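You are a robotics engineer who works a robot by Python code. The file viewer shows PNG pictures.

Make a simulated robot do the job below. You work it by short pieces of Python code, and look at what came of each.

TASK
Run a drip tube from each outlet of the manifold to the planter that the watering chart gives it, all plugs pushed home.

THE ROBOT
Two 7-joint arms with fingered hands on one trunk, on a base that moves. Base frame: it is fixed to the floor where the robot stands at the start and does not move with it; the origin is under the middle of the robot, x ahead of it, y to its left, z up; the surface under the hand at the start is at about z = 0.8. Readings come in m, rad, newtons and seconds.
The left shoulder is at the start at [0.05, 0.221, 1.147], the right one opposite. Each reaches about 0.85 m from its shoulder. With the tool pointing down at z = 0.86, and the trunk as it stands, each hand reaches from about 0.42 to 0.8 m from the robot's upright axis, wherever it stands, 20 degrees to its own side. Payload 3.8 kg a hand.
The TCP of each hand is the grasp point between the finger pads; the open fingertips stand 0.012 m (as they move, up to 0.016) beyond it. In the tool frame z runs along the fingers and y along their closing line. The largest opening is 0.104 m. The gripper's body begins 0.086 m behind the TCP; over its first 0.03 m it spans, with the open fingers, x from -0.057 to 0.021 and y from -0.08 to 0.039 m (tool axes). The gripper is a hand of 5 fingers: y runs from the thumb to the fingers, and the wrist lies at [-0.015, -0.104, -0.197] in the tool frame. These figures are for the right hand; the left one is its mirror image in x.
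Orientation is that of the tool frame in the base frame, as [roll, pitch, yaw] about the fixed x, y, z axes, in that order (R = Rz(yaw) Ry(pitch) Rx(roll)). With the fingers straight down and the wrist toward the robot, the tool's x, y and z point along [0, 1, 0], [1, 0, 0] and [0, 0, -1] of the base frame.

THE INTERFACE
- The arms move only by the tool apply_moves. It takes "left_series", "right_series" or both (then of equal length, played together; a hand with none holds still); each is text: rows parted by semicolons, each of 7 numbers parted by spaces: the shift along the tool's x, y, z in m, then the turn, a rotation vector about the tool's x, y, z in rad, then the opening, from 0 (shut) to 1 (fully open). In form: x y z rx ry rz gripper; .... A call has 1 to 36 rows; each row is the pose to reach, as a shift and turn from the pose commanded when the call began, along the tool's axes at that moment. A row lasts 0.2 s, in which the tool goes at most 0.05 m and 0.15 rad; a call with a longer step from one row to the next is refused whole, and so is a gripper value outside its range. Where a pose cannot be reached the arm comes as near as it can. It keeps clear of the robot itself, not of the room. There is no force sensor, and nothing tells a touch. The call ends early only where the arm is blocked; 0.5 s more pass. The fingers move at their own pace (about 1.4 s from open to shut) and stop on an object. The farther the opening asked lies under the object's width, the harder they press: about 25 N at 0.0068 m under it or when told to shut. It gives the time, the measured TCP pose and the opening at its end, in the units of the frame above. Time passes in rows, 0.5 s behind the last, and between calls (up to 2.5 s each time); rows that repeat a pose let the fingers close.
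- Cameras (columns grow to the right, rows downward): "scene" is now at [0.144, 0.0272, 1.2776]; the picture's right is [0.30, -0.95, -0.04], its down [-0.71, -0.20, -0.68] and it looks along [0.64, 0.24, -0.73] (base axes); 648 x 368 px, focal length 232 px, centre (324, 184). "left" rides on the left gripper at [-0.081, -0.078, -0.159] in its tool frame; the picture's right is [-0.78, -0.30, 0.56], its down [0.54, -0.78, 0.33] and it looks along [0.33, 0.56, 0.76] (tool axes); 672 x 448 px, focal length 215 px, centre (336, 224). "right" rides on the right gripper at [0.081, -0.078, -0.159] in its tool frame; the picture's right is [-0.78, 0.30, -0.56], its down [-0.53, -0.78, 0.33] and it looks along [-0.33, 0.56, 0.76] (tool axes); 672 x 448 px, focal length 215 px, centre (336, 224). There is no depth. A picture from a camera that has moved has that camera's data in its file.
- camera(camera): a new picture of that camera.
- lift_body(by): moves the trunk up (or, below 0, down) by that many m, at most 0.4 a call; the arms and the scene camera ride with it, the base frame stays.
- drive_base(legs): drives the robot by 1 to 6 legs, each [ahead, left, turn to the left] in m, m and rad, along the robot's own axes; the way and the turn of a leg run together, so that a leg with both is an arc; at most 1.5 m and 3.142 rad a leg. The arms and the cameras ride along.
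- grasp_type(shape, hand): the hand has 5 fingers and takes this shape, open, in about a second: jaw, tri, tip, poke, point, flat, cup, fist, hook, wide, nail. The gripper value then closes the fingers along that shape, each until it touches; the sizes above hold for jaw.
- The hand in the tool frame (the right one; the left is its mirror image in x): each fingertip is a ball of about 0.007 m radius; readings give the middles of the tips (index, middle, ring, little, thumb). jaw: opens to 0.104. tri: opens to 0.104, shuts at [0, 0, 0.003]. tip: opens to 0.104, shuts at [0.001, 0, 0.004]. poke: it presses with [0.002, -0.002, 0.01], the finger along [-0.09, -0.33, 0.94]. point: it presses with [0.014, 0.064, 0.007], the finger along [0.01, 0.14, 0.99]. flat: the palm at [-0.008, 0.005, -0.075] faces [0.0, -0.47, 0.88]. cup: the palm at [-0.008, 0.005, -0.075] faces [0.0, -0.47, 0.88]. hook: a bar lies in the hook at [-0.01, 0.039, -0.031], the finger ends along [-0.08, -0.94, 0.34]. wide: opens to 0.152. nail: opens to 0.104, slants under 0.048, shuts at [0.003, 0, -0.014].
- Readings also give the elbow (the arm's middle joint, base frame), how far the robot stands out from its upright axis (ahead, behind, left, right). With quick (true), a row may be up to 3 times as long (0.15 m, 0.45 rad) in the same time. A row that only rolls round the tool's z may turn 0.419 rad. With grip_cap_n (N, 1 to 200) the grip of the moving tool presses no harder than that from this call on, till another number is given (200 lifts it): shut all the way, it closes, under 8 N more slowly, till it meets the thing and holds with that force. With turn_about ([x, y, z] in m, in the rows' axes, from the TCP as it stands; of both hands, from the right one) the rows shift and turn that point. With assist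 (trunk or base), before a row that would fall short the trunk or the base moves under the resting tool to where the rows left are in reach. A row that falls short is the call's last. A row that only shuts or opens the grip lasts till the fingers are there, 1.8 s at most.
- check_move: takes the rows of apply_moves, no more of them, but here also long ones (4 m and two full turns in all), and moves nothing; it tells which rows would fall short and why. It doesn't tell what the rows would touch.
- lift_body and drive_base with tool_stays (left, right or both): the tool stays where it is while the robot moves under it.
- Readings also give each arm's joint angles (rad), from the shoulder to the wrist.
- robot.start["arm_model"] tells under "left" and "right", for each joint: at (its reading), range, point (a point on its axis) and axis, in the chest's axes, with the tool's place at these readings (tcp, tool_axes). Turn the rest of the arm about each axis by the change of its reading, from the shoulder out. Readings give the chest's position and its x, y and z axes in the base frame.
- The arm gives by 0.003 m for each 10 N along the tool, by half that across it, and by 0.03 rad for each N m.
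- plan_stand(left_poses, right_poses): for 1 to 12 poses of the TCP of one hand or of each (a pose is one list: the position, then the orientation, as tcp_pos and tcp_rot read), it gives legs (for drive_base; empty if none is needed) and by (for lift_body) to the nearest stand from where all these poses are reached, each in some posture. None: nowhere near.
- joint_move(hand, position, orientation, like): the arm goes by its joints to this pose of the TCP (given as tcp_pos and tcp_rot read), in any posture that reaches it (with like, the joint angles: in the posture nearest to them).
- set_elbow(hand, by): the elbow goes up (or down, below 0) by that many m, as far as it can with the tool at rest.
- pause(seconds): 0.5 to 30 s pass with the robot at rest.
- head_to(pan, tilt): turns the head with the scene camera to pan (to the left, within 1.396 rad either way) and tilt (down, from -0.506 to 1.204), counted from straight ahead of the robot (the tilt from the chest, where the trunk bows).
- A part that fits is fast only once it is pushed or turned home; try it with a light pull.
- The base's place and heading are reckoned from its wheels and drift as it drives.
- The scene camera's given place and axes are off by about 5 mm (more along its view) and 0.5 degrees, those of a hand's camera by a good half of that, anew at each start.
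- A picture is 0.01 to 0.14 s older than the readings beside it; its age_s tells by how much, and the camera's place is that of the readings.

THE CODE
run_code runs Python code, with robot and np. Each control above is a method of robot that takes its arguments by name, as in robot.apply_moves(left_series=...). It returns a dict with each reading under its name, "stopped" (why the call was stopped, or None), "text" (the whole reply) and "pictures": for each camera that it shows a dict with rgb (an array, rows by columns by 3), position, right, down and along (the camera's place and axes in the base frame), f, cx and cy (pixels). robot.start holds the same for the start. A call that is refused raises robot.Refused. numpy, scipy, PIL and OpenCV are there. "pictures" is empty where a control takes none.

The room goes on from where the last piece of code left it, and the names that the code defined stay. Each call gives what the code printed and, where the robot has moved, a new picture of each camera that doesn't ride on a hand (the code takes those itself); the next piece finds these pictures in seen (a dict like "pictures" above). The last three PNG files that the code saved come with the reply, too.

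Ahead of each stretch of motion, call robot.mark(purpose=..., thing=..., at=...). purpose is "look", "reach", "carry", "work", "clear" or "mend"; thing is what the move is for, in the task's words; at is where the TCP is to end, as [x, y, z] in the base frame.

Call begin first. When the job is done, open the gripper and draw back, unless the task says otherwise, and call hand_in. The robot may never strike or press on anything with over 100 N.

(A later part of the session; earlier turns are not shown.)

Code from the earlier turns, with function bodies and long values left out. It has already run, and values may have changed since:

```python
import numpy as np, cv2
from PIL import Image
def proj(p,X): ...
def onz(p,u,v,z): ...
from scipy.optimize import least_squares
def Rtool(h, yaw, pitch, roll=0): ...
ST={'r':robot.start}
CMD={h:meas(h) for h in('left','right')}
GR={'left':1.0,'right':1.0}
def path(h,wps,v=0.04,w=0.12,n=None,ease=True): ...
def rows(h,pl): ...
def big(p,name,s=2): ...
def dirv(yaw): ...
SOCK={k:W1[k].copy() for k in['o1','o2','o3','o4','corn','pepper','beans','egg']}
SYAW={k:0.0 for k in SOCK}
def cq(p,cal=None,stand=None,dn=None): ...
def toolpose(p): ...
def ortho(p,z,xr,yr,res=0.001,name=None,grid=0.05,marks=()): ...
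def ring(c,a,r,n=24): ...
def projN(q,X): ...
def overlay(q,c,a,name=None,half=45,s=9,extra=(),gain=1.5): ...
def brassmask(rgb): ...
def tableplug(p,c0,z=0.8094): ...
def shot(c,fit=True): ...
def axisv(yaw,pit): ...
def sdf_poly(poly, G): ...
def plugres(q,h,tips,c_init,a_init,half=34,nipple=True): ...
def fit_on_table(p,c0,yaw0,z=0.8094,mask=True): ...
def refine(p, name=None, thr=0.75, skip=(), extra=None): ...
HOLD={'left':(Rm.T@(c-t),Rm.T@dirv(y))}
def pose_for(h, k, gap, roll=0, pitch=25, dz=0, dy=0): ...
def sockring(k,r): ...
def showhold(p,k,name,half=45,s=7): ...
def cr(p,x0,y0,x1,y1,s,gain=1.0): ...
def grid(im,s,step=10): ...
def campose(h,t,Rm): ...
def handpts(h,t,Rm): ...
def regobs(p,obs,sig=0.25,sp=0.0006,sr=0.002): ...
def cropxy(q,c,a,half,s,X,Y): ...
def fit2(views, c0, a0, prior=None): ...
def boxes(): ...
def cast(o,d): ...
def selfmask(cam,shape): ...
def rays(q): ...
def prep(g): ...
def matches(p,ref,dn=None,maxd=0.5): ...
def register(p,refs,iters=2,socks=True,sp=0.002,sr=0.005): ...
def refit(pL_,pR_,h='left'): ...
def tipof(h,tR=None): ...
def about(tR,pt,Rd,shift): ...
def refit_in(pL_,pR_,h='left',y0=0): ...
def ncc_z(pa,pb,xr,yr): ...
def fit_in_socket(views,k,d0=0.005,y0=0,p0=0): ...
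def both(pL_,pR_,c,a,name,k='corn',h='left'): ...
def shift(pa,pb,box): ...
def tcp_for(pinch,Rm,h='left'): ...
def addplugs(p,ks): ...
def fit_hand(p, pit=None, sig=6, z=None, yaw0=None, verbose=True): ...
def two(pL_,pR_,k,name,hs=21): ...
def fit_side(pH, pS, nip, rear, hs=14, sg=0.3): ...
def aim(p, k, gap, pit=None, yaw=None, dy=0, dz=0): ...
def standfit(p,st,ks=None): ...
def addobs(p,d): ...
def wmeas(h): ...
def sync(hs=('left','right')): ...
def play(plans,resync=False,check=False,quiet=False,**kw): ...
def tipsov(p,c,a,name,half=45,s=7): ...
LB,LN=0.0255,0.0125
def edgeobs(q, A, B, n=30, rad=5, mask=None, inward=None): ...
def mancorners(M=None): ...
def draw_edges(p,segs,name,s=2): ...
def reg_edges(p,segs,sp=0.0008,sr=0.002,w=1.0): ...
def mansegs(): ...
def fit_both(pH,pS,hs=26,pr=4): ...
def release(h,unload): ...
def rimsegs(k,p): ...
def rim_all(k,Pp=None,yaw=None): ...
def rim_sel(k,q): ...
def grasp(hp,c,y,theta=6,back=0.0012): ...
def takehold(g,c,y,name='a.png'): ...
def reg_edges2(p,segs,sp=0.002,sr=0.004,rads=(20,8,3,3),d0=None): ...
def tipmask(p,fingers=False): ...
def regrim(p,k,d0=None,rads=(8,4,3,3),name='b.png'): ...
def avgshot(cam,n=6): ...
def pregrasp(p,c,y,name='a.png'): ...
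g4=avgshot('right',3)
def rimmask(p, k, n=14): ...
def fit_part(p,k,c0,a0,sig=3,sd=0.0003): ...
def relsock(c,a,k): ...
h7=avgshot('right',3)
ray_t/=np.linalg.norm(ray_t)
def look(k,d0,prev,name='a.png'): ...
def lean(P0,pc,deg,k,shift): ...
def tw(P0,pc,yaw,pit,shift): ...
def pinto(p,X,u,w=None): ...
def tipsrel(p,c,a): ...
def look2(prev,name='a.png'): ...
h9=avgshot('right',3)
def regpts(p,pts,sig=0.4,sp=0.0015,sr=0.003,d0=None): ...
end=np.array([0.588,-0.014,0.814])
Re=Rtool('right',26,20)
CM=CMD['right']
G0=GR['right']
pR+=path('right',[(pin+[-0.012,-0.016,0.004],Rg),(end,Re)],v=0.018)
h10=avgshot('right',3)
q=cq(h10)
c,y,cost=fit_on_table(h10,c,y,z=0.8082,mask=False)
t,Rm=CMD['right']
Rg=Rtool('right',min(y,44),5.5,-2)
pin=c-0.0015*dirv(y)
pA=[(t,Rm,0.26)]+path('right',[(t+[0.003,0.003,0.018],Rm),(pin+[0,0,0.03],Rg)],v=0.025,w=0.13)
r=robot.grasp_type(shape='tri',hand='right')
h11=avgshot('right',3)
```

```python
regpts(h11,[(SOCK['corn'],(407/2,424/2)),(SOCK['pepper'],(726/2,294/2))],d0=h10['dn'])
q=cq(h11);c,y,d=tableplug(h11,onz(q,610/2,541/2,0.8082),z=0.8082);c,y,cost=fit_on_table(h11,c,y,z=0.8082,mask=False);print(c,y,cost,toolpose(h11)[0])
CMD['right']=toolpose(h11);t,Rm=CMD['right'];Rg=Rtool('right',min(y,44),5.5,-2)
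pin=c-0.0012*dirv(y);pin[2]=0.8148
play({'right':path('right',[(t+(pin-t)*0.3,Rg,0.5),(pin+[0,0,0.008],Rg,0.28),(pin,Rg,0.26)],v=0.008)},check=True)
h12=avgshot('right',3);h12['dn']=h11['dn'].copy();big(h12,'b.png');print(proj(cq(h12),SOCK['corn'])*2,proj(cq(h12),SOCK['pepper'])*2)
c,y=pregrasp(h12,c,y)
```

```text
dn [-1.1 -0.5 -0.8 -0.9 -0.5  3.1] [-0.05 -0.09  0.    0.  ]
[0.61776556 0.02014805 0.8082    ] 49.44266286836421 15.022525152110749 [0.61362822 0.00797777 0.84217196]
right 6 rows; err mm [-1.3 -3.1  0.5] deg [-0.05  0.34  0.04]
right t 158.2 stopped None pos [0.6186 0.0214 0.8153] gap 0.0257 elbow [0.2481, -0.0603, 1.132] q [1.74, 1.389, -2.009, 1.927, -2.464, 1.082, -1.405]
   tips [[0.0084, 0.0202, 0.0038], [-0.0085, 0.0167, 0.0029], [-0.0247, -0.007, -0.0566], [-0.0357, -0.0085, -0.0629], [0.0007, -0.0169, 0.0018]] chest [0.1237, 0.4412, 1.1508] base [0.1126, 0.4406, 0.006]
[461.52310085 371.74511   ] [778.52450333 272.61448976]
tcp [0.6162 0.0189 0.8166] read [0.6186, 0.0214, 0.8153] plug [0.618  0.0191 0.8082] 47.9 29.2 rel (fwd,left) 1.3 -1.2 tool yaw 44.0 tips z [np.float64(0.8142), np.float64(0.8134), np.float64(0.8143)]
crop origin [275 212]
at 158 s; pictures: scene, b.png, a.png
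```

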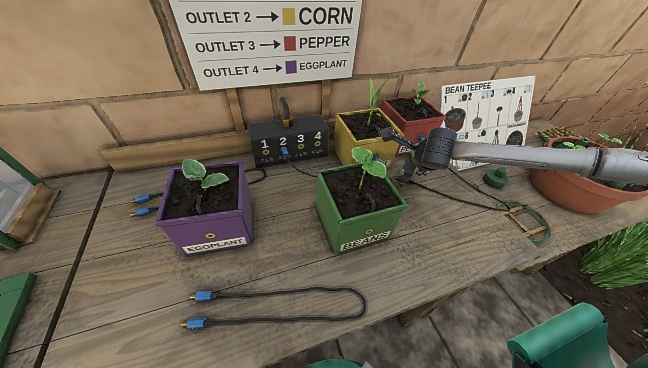

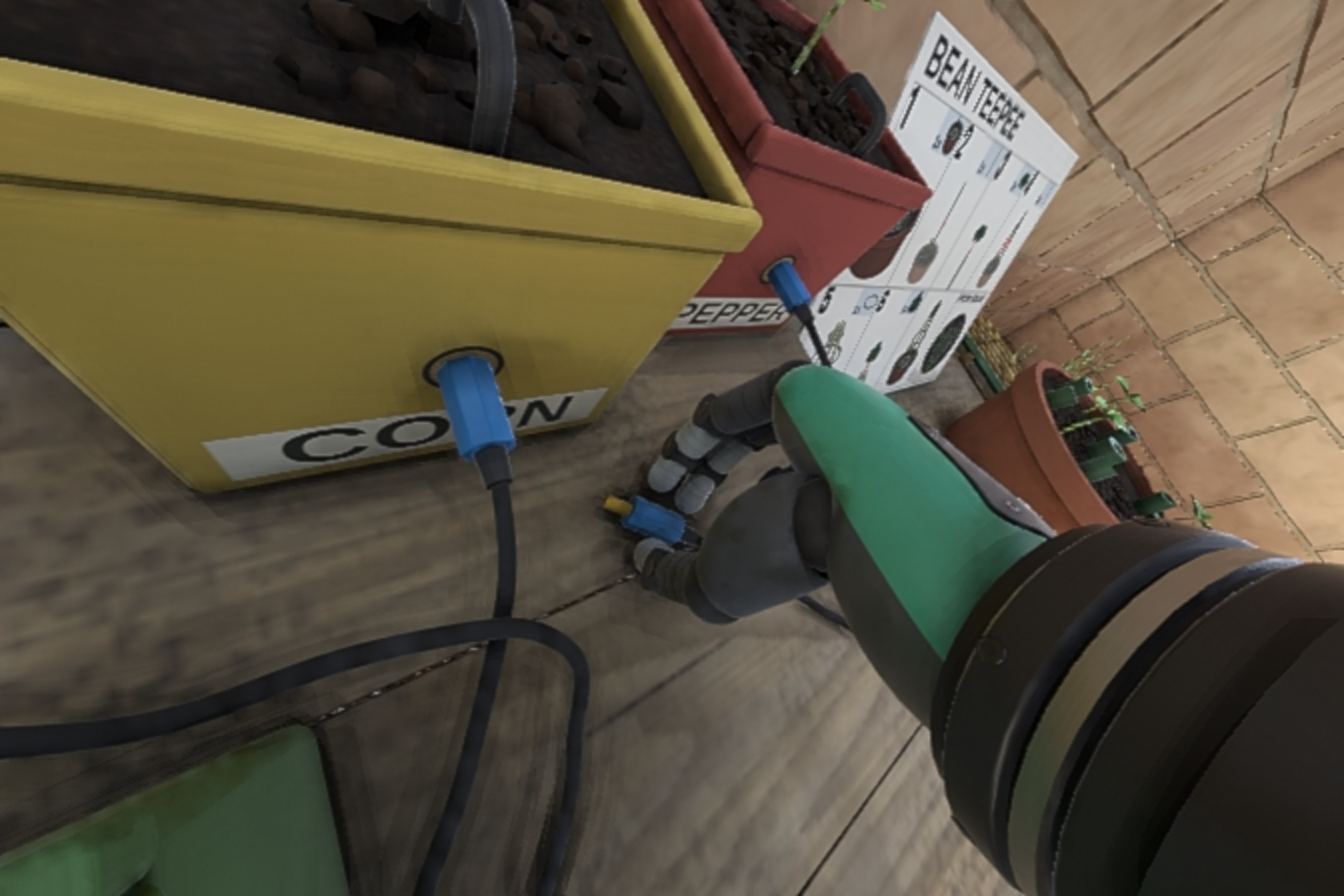

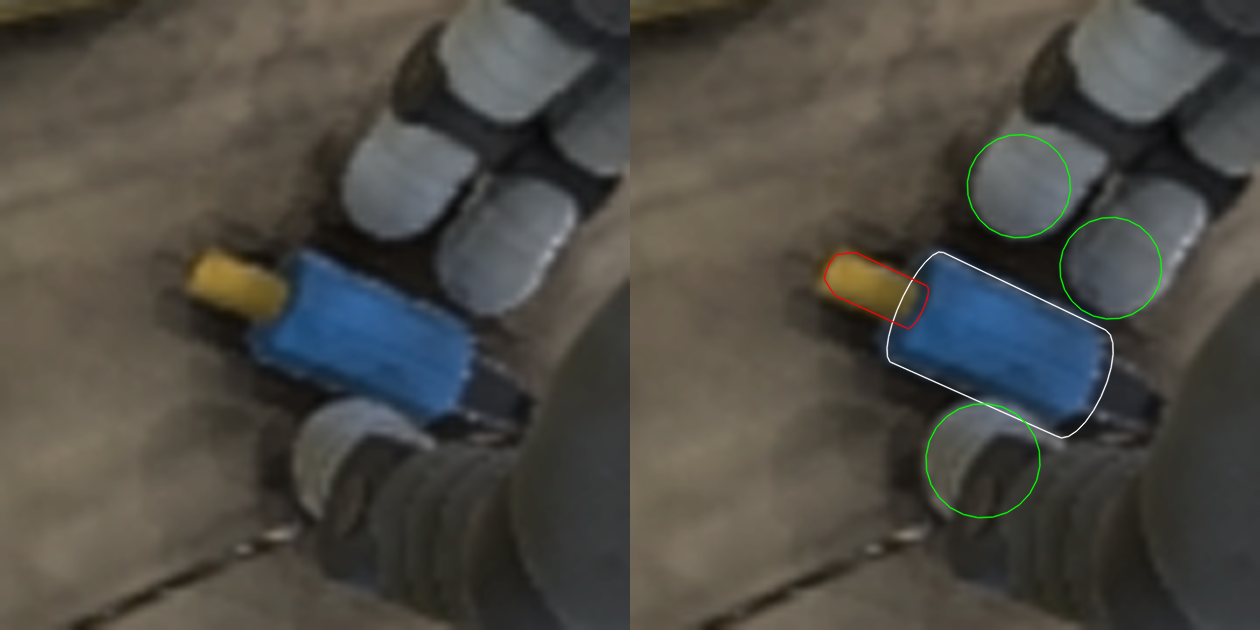

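```python
regpts(h12,[(SOCK['corn'],(463/2,367/2)),(SOCK['pepper'],(779/2,270/2))],d0=h11['dn'],sp=0.002,sr=0.002)
c,y=pregrasp(h12,c,y)
def closeon(p,c,y,z=0.8110,back=0.0010,ymax=None):
    CMD['right']=toolpose(p);t,Rm=CMD['right'];Rg=Rtool('right',y if ymax is None else min(y,ymax),5.5,-2.5)
    pin=c-back*dirv(y);pin[2]=z
    play({'right':[(pin+[0,0,0.0017],Rg,0.21),(pin+[0,0,0.0003],Rg,0.18),(pin,Rg,0.0)]},check=True)
    g=avgshot('right',3);g['dn']=p['dn'].copy();return g
g6=closeon(h12,c,y,ymax=46);big(g6,'b.png');print(proj(cq(g6),SOCK['corn'])*2,proj(cq(g6),SOCK['pepper'])*2)
c,y=pregrasp(g6,c,y)
```

```text
dn [-1.4  0.8 -0.9 -1.3 -0.5  3.2] [-0.02  0.    0.03  0.06]
tcp [0.6151 0.0196 0.816 ] read [0.6186, 0.0214, 0.8153] plug [0.6167 0.0201 0.8082] 47.8 29.6 rel (fwd,left) 1.5 -0.9 tool yaw 44.0 tips z [np.float64(0.8136), np.float64(0.8128), np.float64(0.8137)]
crop origin [275 212]
right 3 rows; err mm [ 0.2 -1.7  0.9] deg [ 0.06 -0.11  0.2 ]
right t 159.6 stopped None pos [0.6191 0.0229 0.8119] gap 0.0143 elbow [0.2459, -0.0613, 1.1341] q [1.728, 1.395, -2.014, 1.925, -2.496, 1.04, -1.414]
   tips [[0.0092, 0.0137, 0.0027], [-0.0083, 0.0131, 0.0025], [-0.0244, -0.0072, -0.0609], [-0.036, -0.0066, -0.0662], [0.001, -0.0099, 0.0016]] chest [0.1237, 0.4412, 1.1508] base [0.1126, 0.4406, 0.006]
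[478.10966684 347.26297334] [793.70018524 271.65174934]
tcp [0.6158 0.0214 0.8103] read [0.6191, 0.0229, 0.8119] plug [0.6175 0.0212 0.8082] 46.2 35.9 rel (fwd,left) 1.1 -1.3 tool yaw 46.3 tips z [np.float64(0.8091), np.float64(0.8075), np.float64(0.8083)]
crop origin [279 210]
at 160 s; pictures: scene, b.png, a.png
```

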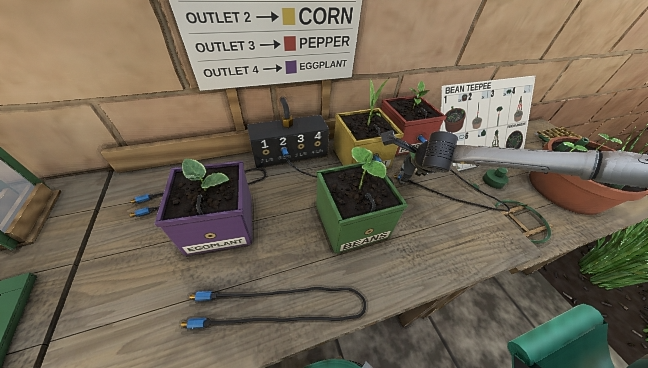

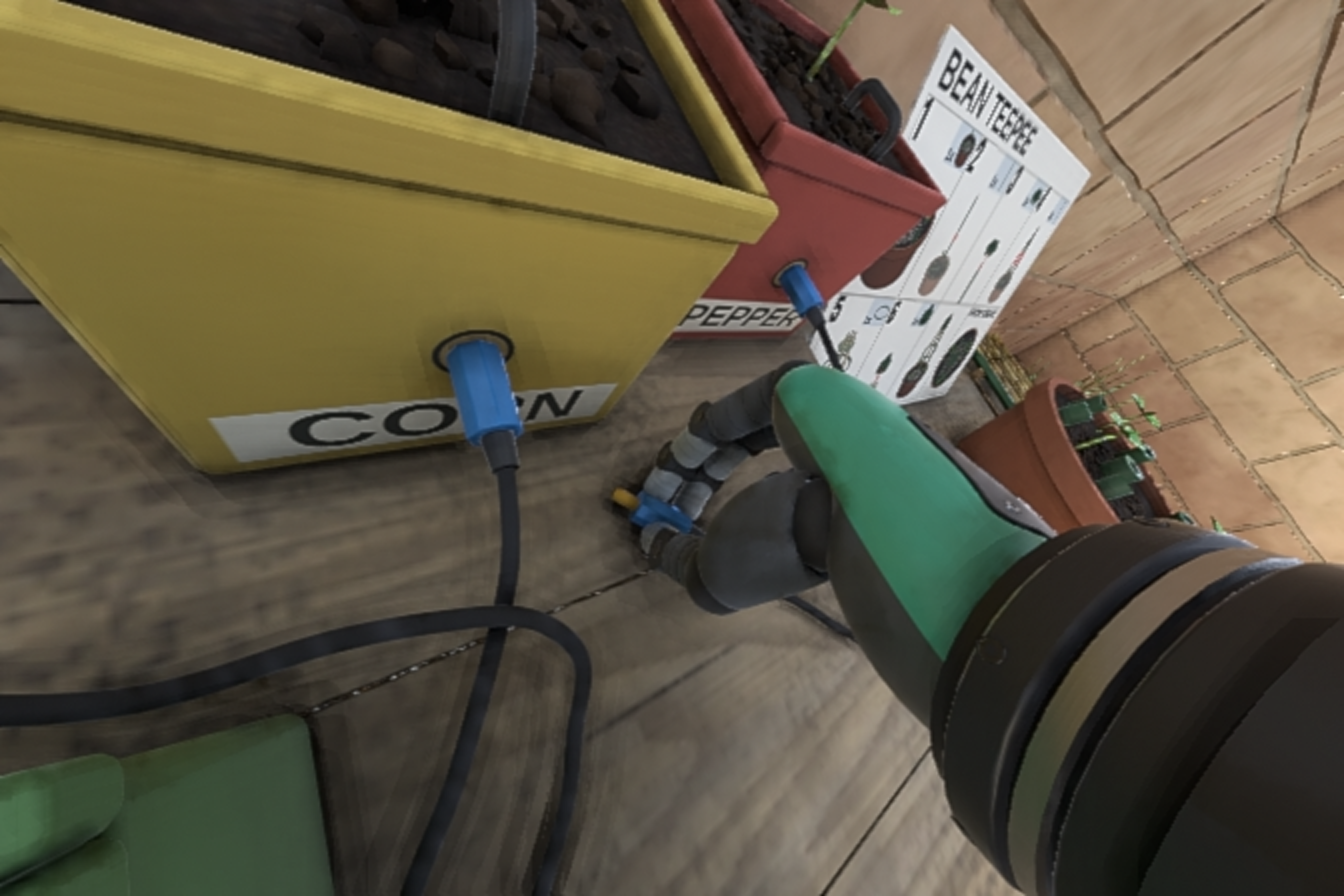

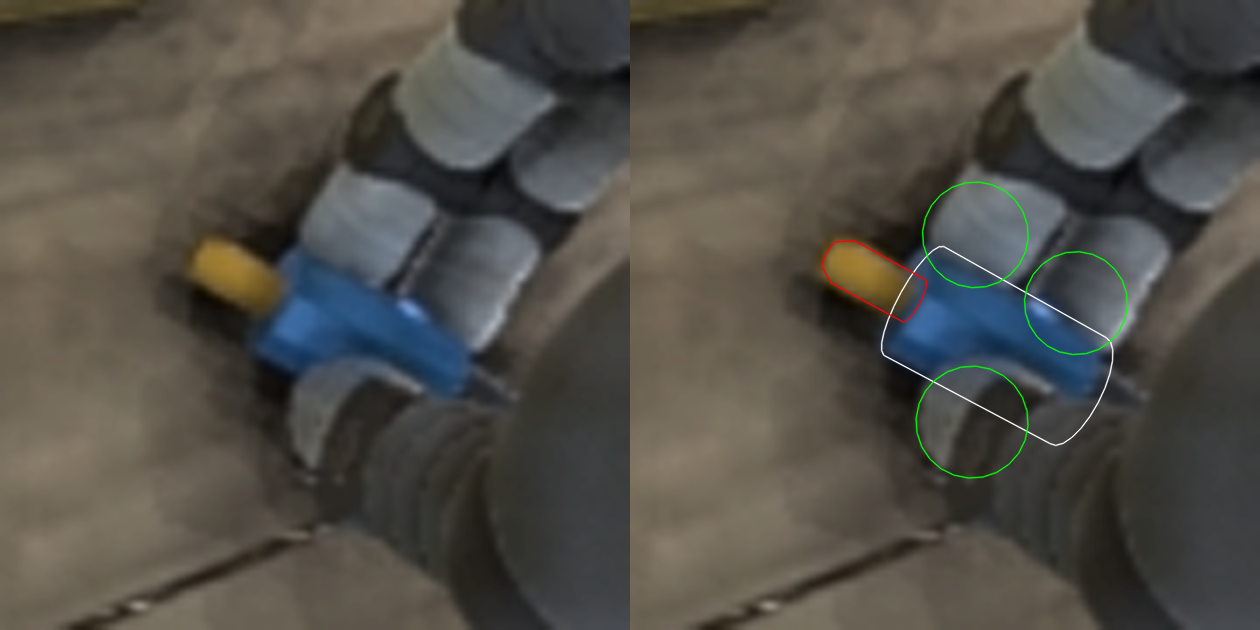

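```python
regpts(g6,[(SOCK['corn'],(473/2,350/2)),(SOCK['pepper'],(791/2,274/2))],d0=h12['dn'],sp=0.002,sr=0.002)
c,y=pregrasp(g6,c,y)
t,Rm=toolpose(g6);HOLD['right']=(Rm.T@(c+[0,0,0.0003]-t)+[0,-0.0003,0.0004],Rm.T@dirv(y));CMD['right']=(t-[0,0,0.0008],Rm);print(HOLD['right'])
tt,RR=pose_for('right','o3',0.052,roll=20,pitch=6)
pR=[(t+[0,0,0.003],Rm,0.0)];CM=CMD['right'];CMD['right']=pR[-1][:2]
pR+=path('right',[(t+[-0.002,0,0.04],Rtool('right',42,6)),(np.array([0.622,0.05,0.93]),Rtool('right',35,6,4)),(np.array([0.64,0.13,0.965]),Rtool('right',28,6,8)),(np.array([0.665,0.215,0.955]),Rtool('right',16,6,12)),(np.array([0.695,0.268,0.90]),Rtool('right',4,6,18)),(tt,RR)],v=0.026,w=0.08);CMD['right']=CM
print(len(pR),tt)
robot.mark(purpose='carry',thing='plug of the pepper tube to outlet 3',at=tt.round(3).tolist())
play({'right':pR},check=True)
o1=avgshot('right',3);big(o1,'a.png');lo1=avgshot('left',3);so1=avgshot('scene');big(lo1,'b.png')
```

```text
dn [ 0.   0.1 -1.  -0.5 -0.2  2.6] [ 0.04  0.1  -0.02 -0.23]
tcp [0.616  0.0201 0.8114] read [0.6191, 0.0229, 0.8119] plug [0.618  0.0192 0.8082] 46.4 35.4 rel (fwd,left) 0.7 -2.0 tool yaw 46.4 tips z [np.float64(0.8103), np.float64(0.8087), np.float64(0.8095)]
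crop origin [278 210]
(array([0.00041558, 0.00157869, 0.00348111]), array([ 0.99488589, -0.00600116,  0.10082682]))
20 [0.69993655 0.27692163 0.85890475]
right 20 rows; err mm [-2.2 -3.5 -0.7] deg [-0.23  0.11  0.43]
right t 164.1 stopped None pos [0.7008 0.2786 0.8582] gap 0.014 elbow [0.4285, 0.092, 1.1382] q [1.714, 0.562, -1.768, 1.395, -1.796, 1.553, -0.66]
   tips [[0.0092, 0.0137, 0.0027], [-0.0083, 0.0131, 0.0025], [-0.0245, -0.0049, -0.0647], [-0.0364, -0.0056, -0.0704], [0.001, -0.0099, 0.0016]] chest [0.1238, 0.4412, 1.1504] base [0.1126, 0.4406, 0.006]
at 165 s; pictures: scene, a.png, b.png
```

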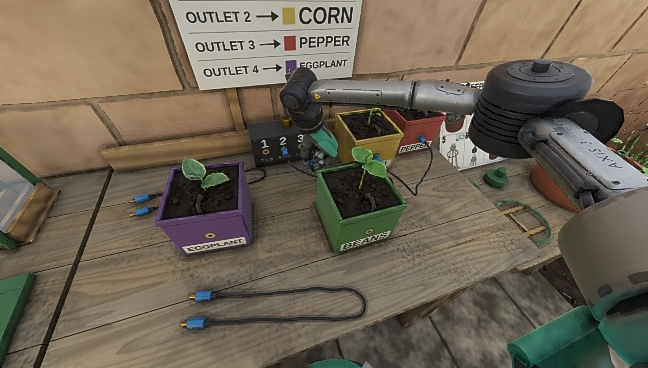

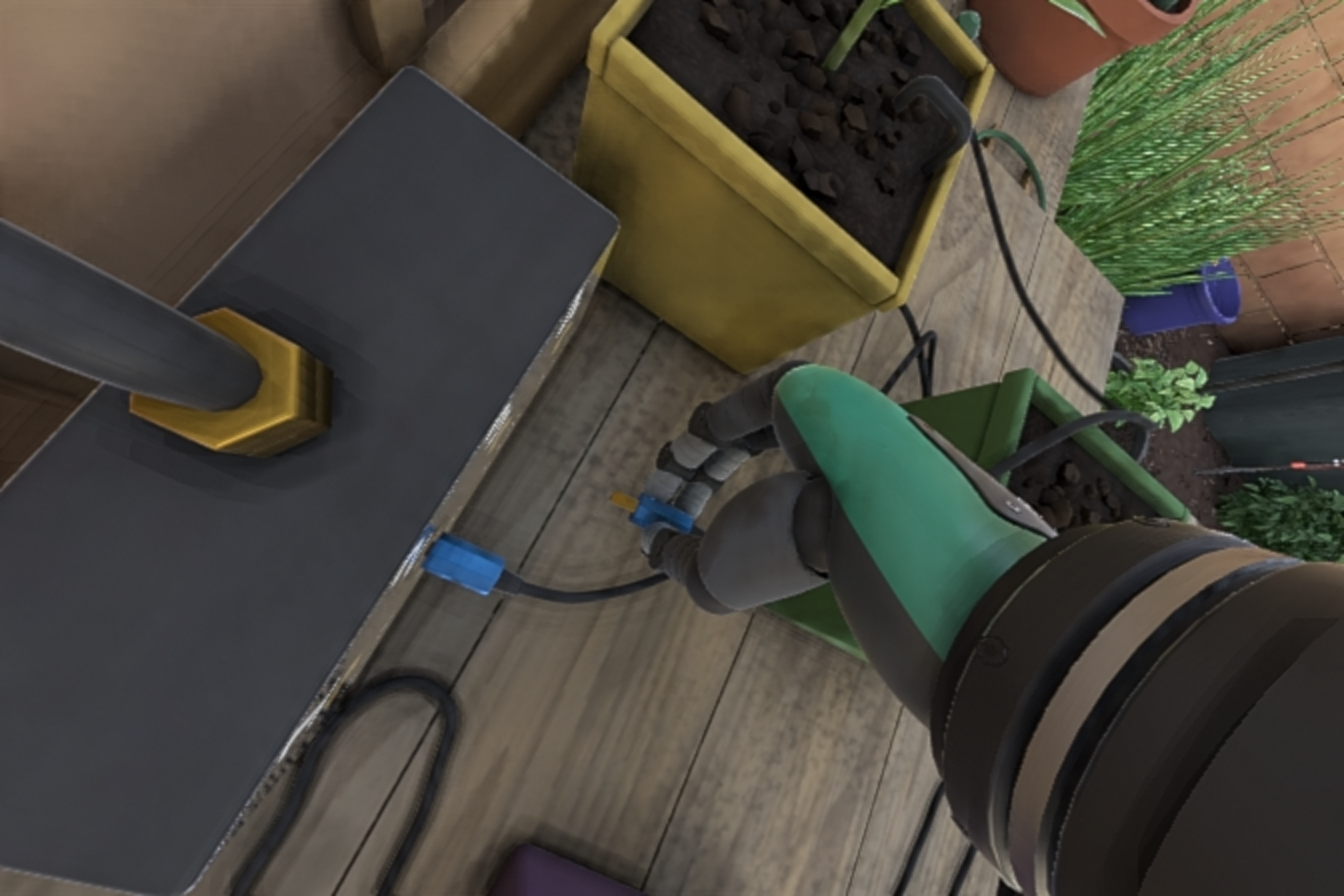

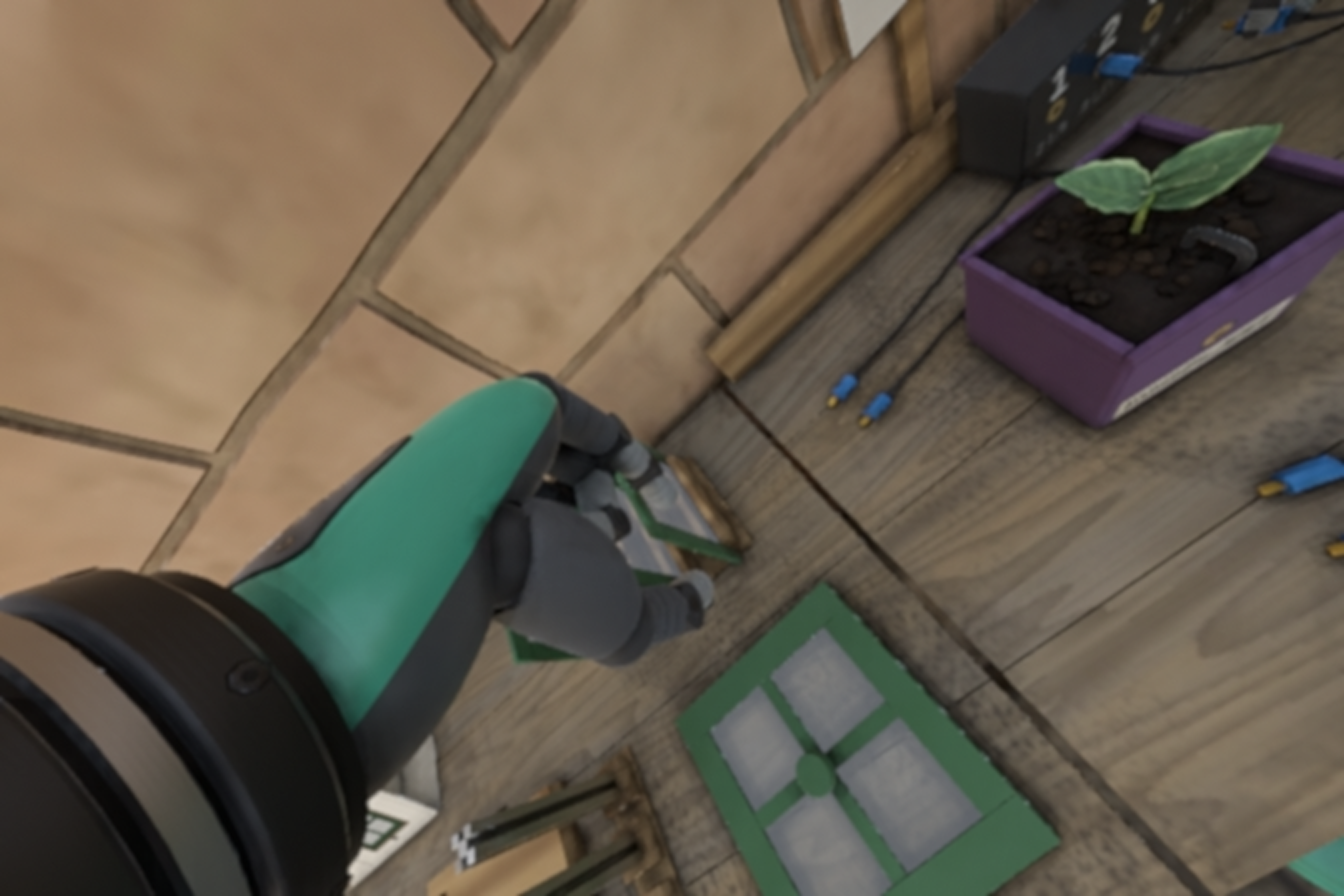

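```python
reg_edges2(o1,mansegs(),rads=(8,4,3,3),d0=np.zeros(6),sp=0.0015,sr=0.002);draw_edges(o1,mansegs(),'b.png')
refine(lo1);refine(so1)
fit_hand(o1,sig=1);two(o1,lo1,'o3','a.png',hs=42)
cc,aa,dd=fit_in_socket([(cq(o1),'right',[],30)],'o2',d0=0.012)
A=overlay(cq(o1),cc,aa,half=32,s=10,extra=[(sockring('o2',0.0096),(0,255,255)),(sockring('o3',0.0096),(0,255,255))])
Image.fromarray(np.vstack([A,cr(so1,370,100,450,150,16,1.2)[:640]])).save('c.png')
```

```text
8 edges 155 med 0.22 dn [-0.3  1.4  0.5 -0.1  0.7 -0.3]
4 edges 160 med 0.17 dn [-0.2  1.6  0.4 -0.   0.7  0.1]
3 edges 162 med 0.16 dn [-0.2  1.6  0.3 -0.3  0.8  0.1]
3 edges 162 med 0.17 dn [-0.2  1.6  0.4 -0.1  0.8  0.1]
reg ['o1', 'o3'] dn [-0.2 -0.   0.1 -0.2 -1.2 -1. ] res px [-0.    0.05 -0.04 -0.06]
reg ['o1', 'beans', 'egg'] dn [ 0.  -0.1  0.1  0.2  0.  -1. ] res px [-0.07  0.11  0.04 -0.1   0.03 -0.02]
hold [0.     0.0015 0.0034] [ 0.992 -0.049  0.12 ] cost 19.2
tip rel socket mm: along -53.4 left -0.7 up -0.2 yaw 3.1 pitch -0.3
depth mm 10.6 yaw -0.1 pitch 8.7 cost 21.3
at 165 s; pictures: b.png, a.png, c.png
```

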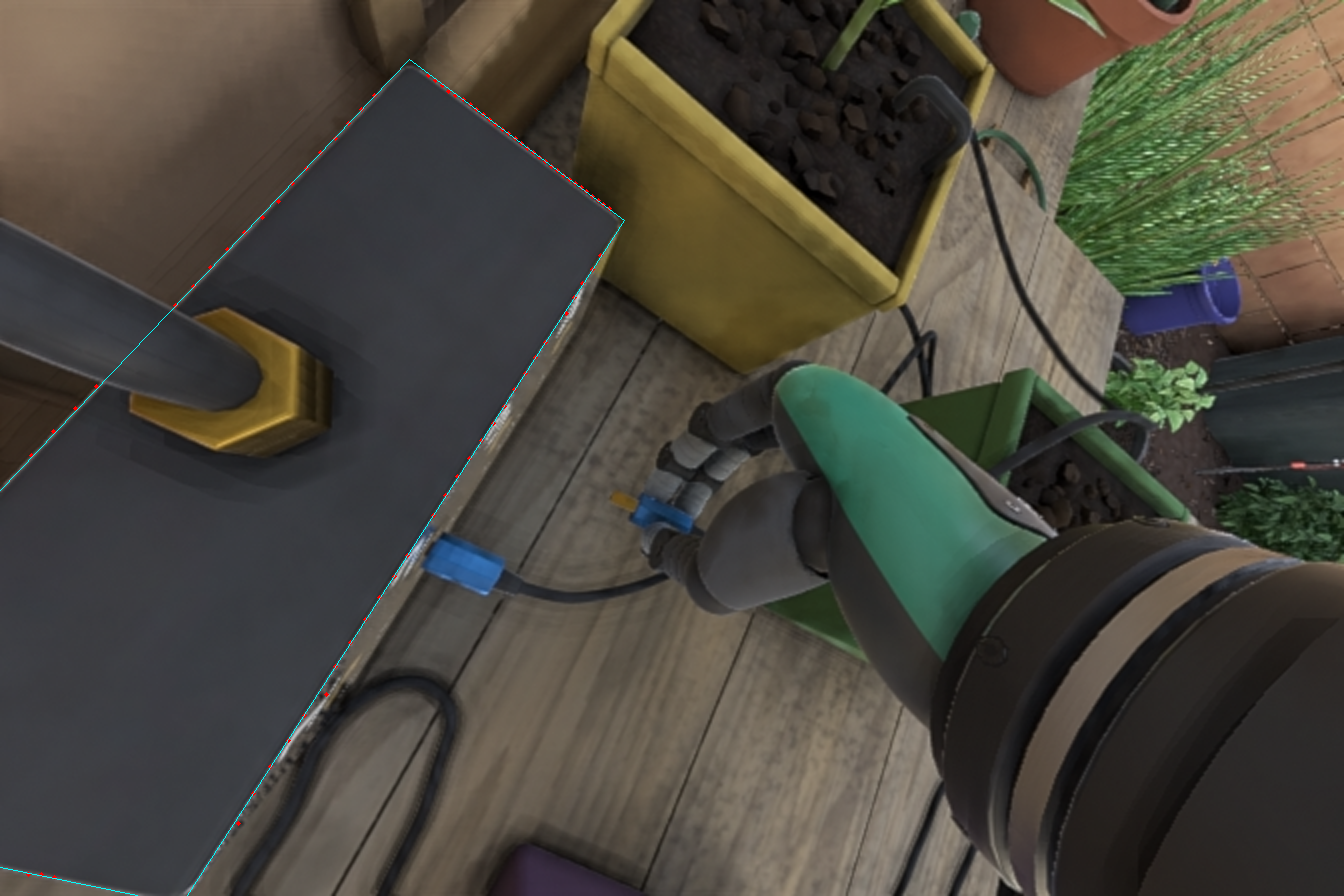

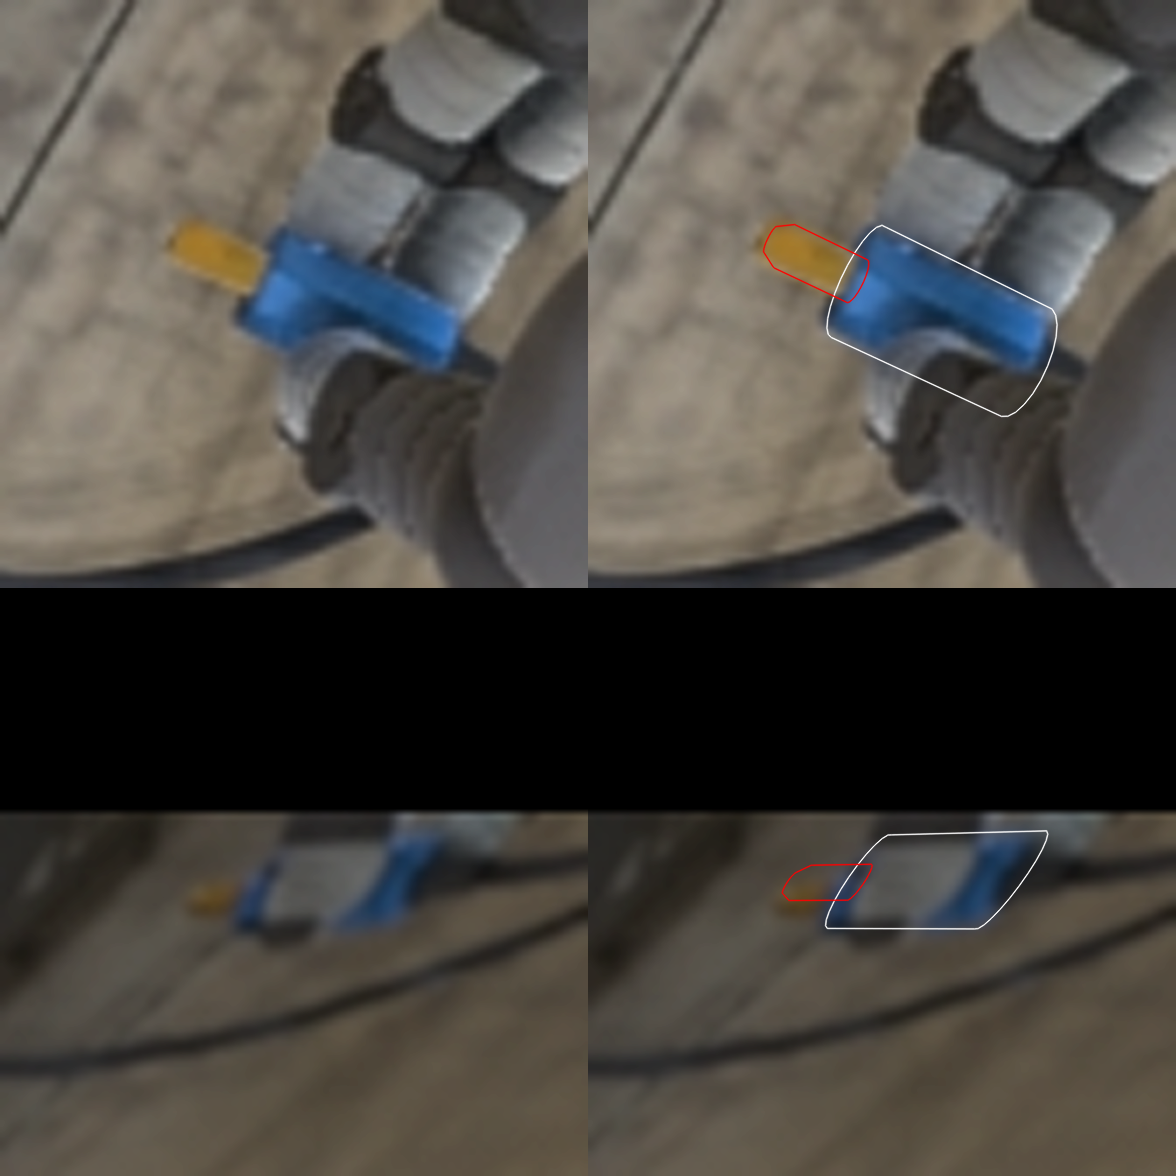

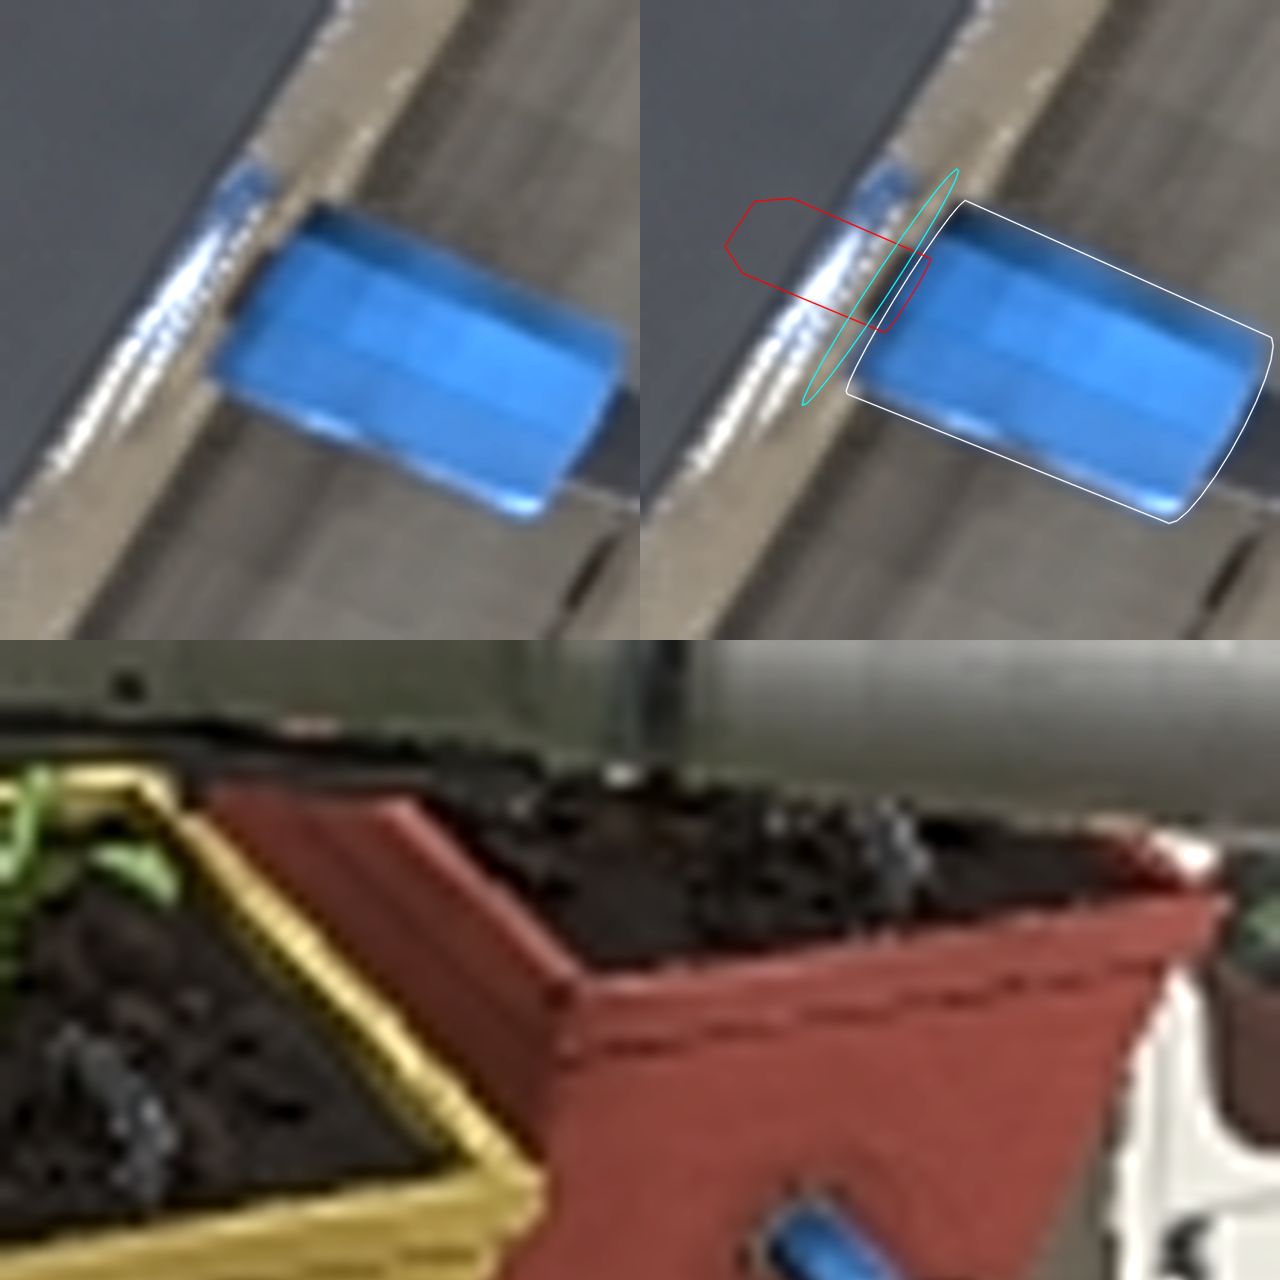

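```python
cc,aa,dd=fit_in_socket([(cq(o1),'right',[],30),(cq(lo1),'left',[(SOCK['o2']+[0.012,0,0],0.0125)],22),(cq(so1),'scene',[(SOCK['o2']+[0.012,0,0],0.0125)],10)],'o2',d0=0.012)
ex=[(sockring('o2',0.0096),(0,255,255))]
ch,ah=SOCK['o2']-dirv(SYAW['o2'])*LB/2,dirv(SYAW['o2'])
Image.fromarray(np.vstack([np.hstack([overlay(cq(lo1),cc,aa,half=24,s=10,extra=ex,gain=2),overlay(cq(lo1),ch,ah,half=24,s=10,extra=ex,gain=2)[:,480:]]),np.hstack([overlay(cq(so1),cc,aa,half=12,s=20,extra=ex),overlay(cq(so1),ch,ah,half=12,s=20,extra=ex)[:,480:]])])).save('a.png')
for p,k in((h12,'corn'),(g6,'corn'),(h10,'corn'),(h10,'pepper'),(h9,'corn')):
    fit_in_socket([(cq(p),'right',[],45 if k=='corn' else 25)],k,d0=0.012)
print(SYAW,SOCK)
```

```text
depth mm 10.3 yaw 1.7 pitch -2.3 cost 36.5
depth mm 12.8 yaw 4.2 pitch 19.6 cost 35.5
depth mm 12.8 yaw 4.8 pitch 22.7 cost 39.0
depth mm 13.6 yaw -6.1 pitch 28.4 cost 78.5
depth mm 4.6 yaw -21.4 pitch -18.3 cost 31.6
depth mm 13.8 yaw -1.1 pitch 26.0 cost 25.9
{'o1': 0.0, 'o2': 0.0, 'o3': 0.0, 'o4': 0.0, 'corn': 0.0, 'pepper': -0.2, 'beans': 0.0, 'egg': -4.7} {'o1': array([0.77767751, 0.3763134 , 0.85505398]), 'o2': array([0.77779937, 0.32645857, 0.85512068]), 'o3': array([0.77794152, 0.27660404, 0.85514812]), 'o4': array([0.77809065, 0.22678282, 0.8552022 ]), 'corn': array([0.67328674, 0.09420459, 0.8636538 ]), 'pepper': array([ 0.7178, -0.0838,  0.8636]), 'beans': array([0.46168366, 0.21689511, 0.86362406]), 'egg': array([0.54365447, 0.51987749, 0.86348296])}
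at 165 s; pictures: a.png
```

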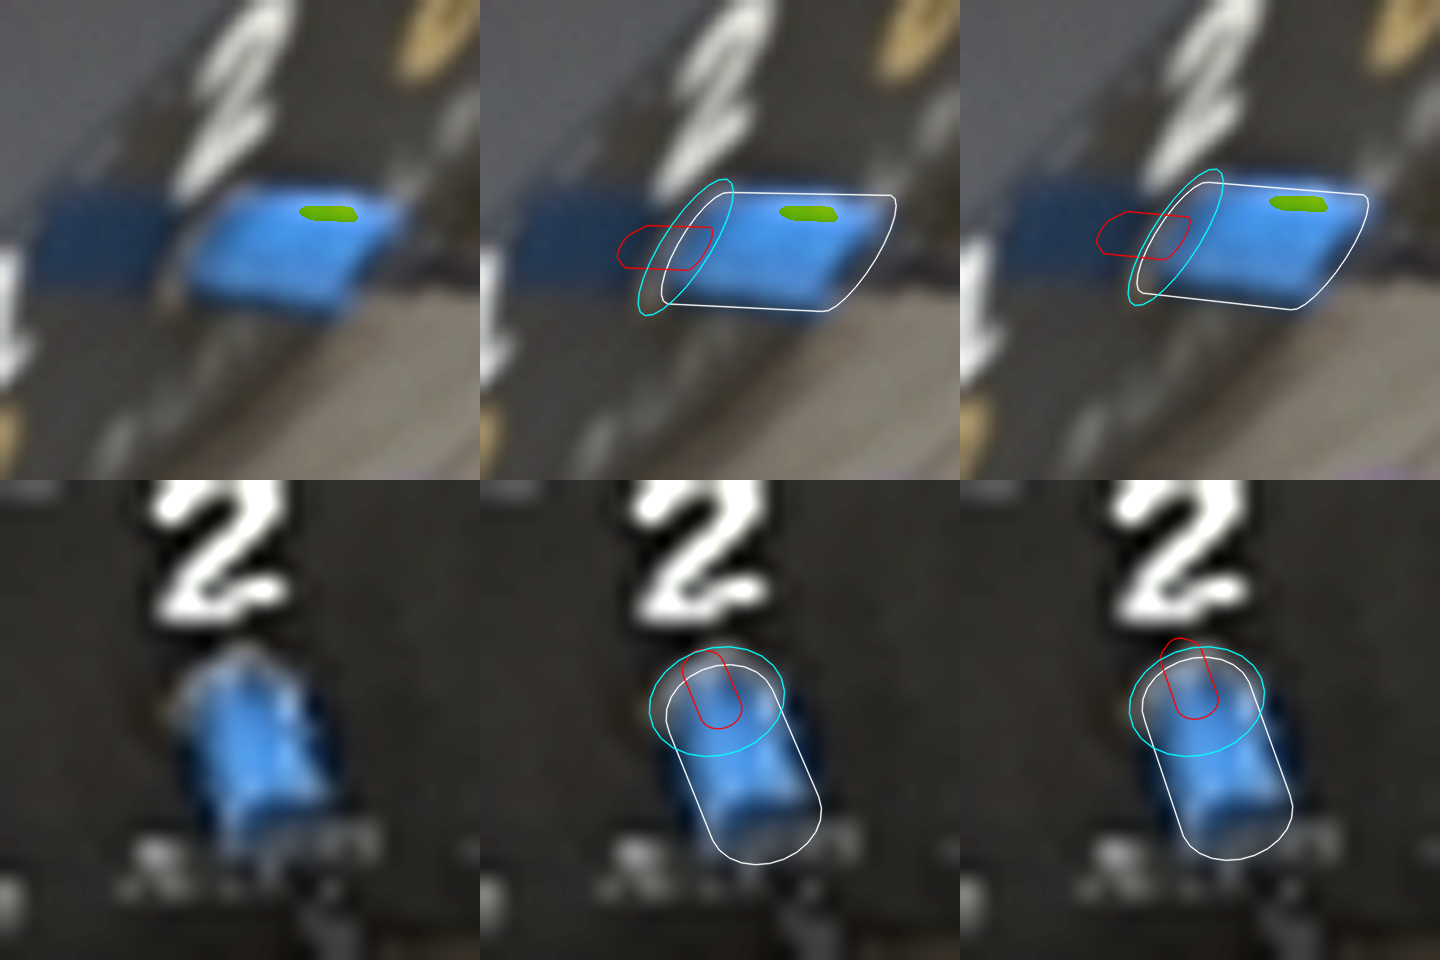

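```python
def padq(q,m=60):
    q=dict(q);q['rgb']=cv2.copyMakeBorder(q['rgb'],m,m,m,m,cv2.BORDER_REPLICATE);q['cx']+=m;q['cy']+=m;return q
def fit_both2(pH,pS,hs=26,pr=4,nip=True):
    h=pH['cam'];mk=tipmask(pH);t,Rm=toolpose(pH);c=t+Rm@HOLD[h][0];a=Rm@HOLD[h][1];p0=np.degrees(np.arcsin(a[2]))
    c2,a2,cost=fit2([(cq(pH),h,mk,34,True),(padq(cq(pS)),pS['cam'],[(X,r*0.95) for X,r in mk[1:5]],hs,nip)],c,a,prior=lambda x:np.array([(x[4]-p0)/pr*2]))
    HOLD[h]=(Rm.T@(c2-t),Rm.T@a2);print('hold',HOLD[h][0].round(4),HOLD[h][1].round(3),'cost %.1f'%cost)
H0=HOLD['right'];fit_both2(o1,lo1,hs=28,pr=6);two(o1,lo1,'o3','a.png',hs=28)
```

```text
hold [0.0004 0.0014 0.0036] [ 0.978 -0.009  0.208] cost 50.3
tip rel socket mm: along -53.2 left -0.8 up -2.8 yaw 2.7 pitch -5.9
Traceback (most recent call last):
  File "code149", line 8, in <module>
    H0=HOLD['right'];fit_both2(o1,lo1,hs=28,pr=6);two(o1,lo1,'o3','a.png',hs=28)
                                                  ~~~^^^^^^^^^^^^^^^^^^^^^^^^^^^
  File "code52", line 20, in two
    Image.fromarray(np.vstack([A,B])).save(name)
                    ~~~~~~~~~^^^^^^^
ValueError: all the input array dimensions except for the concatenation axis must match exactly, but along dimension 1, the array at index 0 has size 1176 and the array at index 1 has size 1120
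at 165 s; pictures: none, as the robot has not moved
```

```python
def two(pL_,pR_,k,name,hs=21):
    h=pL_['cam'];t,Rm=toolpose(pL_);c=t+Rm@HOLD[h][0];a=Rm@HOLD[h][1]
    A=showhold(pL_,k,None,half=42,s=7)
    B=overlay(cq(pR_),c,a,half=hs,s=max(294//hs,1),gain=1.6,extra=[(sockring(k,0.0096),(0,255,255))]);B=cv2.resize(B,(1176,588))
    Image.fromarray(np.vstack([A,B])).save(name)
two(o1,lo1,'o3','a.png',hs=26)
```

```text
tip rel socket mm: along -53.2 left -0.8 up -2.8 yaw 2.7 pitch -5.9
at 165 s; pictures: a.png
```

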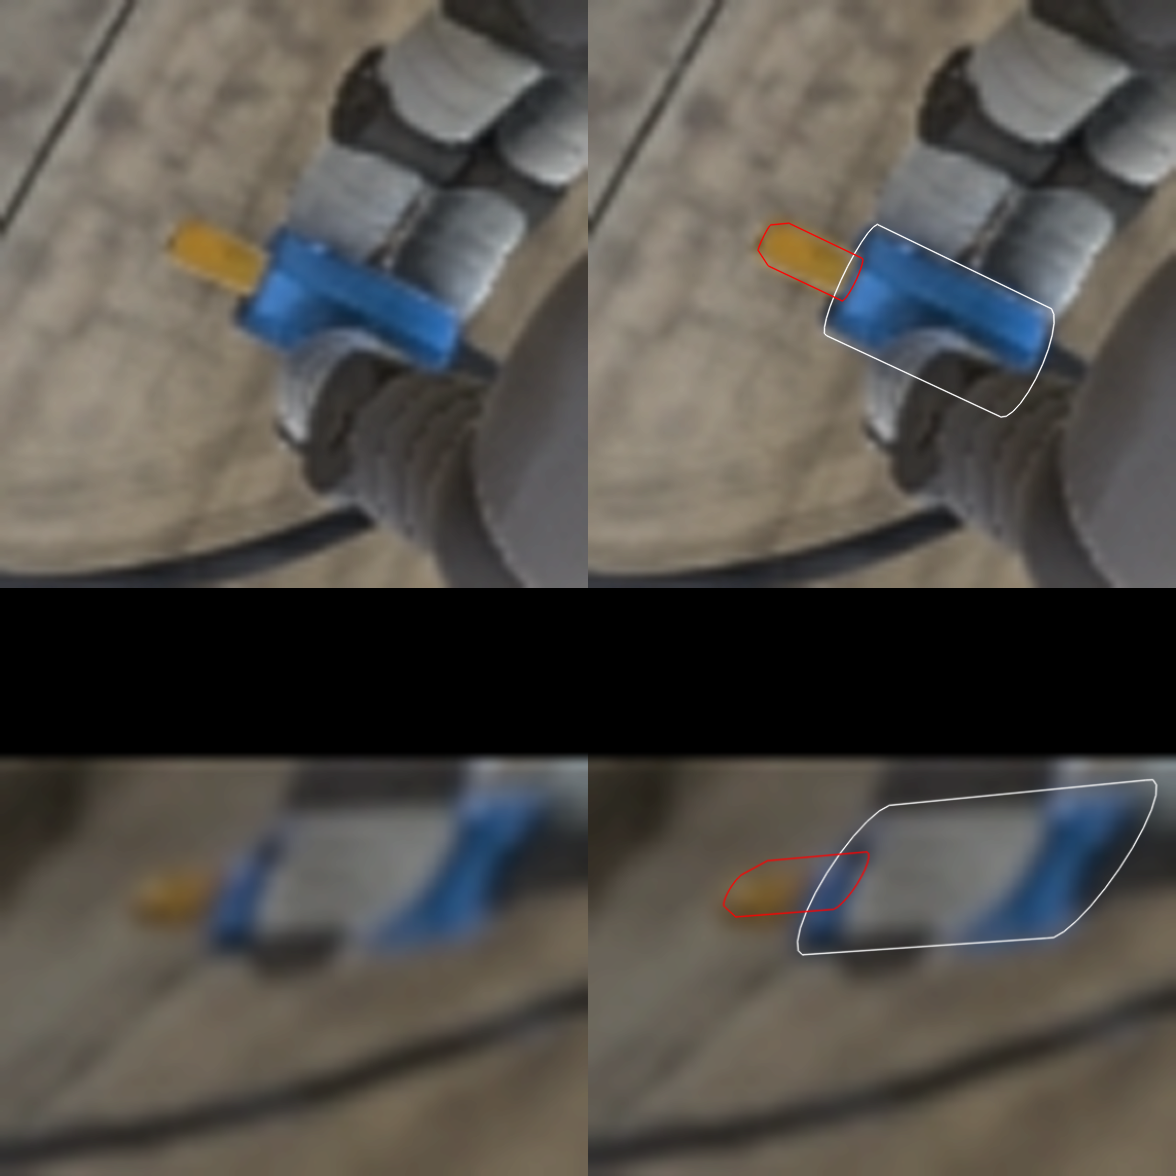

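```python
HOLD['right']=(HOLD['right'][0]+0.0006*ray_t,(HOLD['right'][1]*0.8+H0[1]*0.2)/np.linalg.norm(HOLD['right'][1]*0.8+H0[1]*0.2));showhold(o1,'o3',None)
CMD['right']=toolpose(o1)
tt,RR=aim(o1,'o3',0.006,0.0,0.0)
robot.mark(purpose='work',thing='plug into outlet 3',at=(tt+[0.018,0,0]).round(3).tolist())
play({'right':path('right',[(tt,RR)],v=0.014)},check=True)
def lookm(k,prev,side='left',hs=26,fit=False):
    p=avgshot('right',2);p=avgshot('right',3);reg_edges2(p,mansegs(),rads=(8,4,3),d0=prev['dn'].copy(),sp=0.0015,sr=0.002);draw_edges(p,mansegs(),'b.png')
    s=avgshot(side,3);refine(s,skip=(k,) if not fit else ())
    if fit:fit_both2(p,s,hs=28,pr=4)
    two(p,s,k,'a.png',hs=hs);Image.fromarray(np.hstack([cr(a,300,228,360,288,10,1.6) for a in (prev,p)])).save('c.png');return p,s
o2_,lo2=lookm('o3',o1)
```

```text
tip rel socket mm: along -53.3 left -0.9 up -2.8 yaw 2.8 pitch -4.7
right 6 rows; err mm [-1.2 -1.3 -1.5] deg [ 0.15  0.32 -0.17]
right t 166.1 stopped None pos [0.7476 0.2807 0.8579] gap 0.0139 elbow [0.4427, 0.1213, 1.1353] q [1.693, 0.456, -1.763, 1.192, -1.834, 1.492, -0.677]
   tips [[0.0092, 0.0137, 0.0027], [-0.0083, 0.0131, 0.0025], [-0.0245, -0.0049, -0.0647], [-0.0364, -0.0056, -0.0704], [0.001, -0.0099, 0.0016]] chest [0.124, 0.4413, 1.1504] base [0.1126, 0.4406, 0.006]
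8 edges 162 med 0.19 dn [ 1.2  1.3 -0.  -1.7 -1.3 -1.7]
4 edges 168 med 0.18 dn [ 1.2  1.4 -0.1 -1.6 -1.1 -1.4]
3 edges 168 med 0.17 dn [ 1.1  1.5 -0.1 -1.3 -0.9 -1.1]
reg ['o1'] dn [-0.1 -0.   0.1 -0.2 -1.3 -0.7] res px [-0.05 -0.01]
tip rel socket mm: along -5.6 left 0.5 up -2.0 yaw -0.0 pitch -0.3
at 166 s; pictures: scene, b.png, a.png, c.png
```

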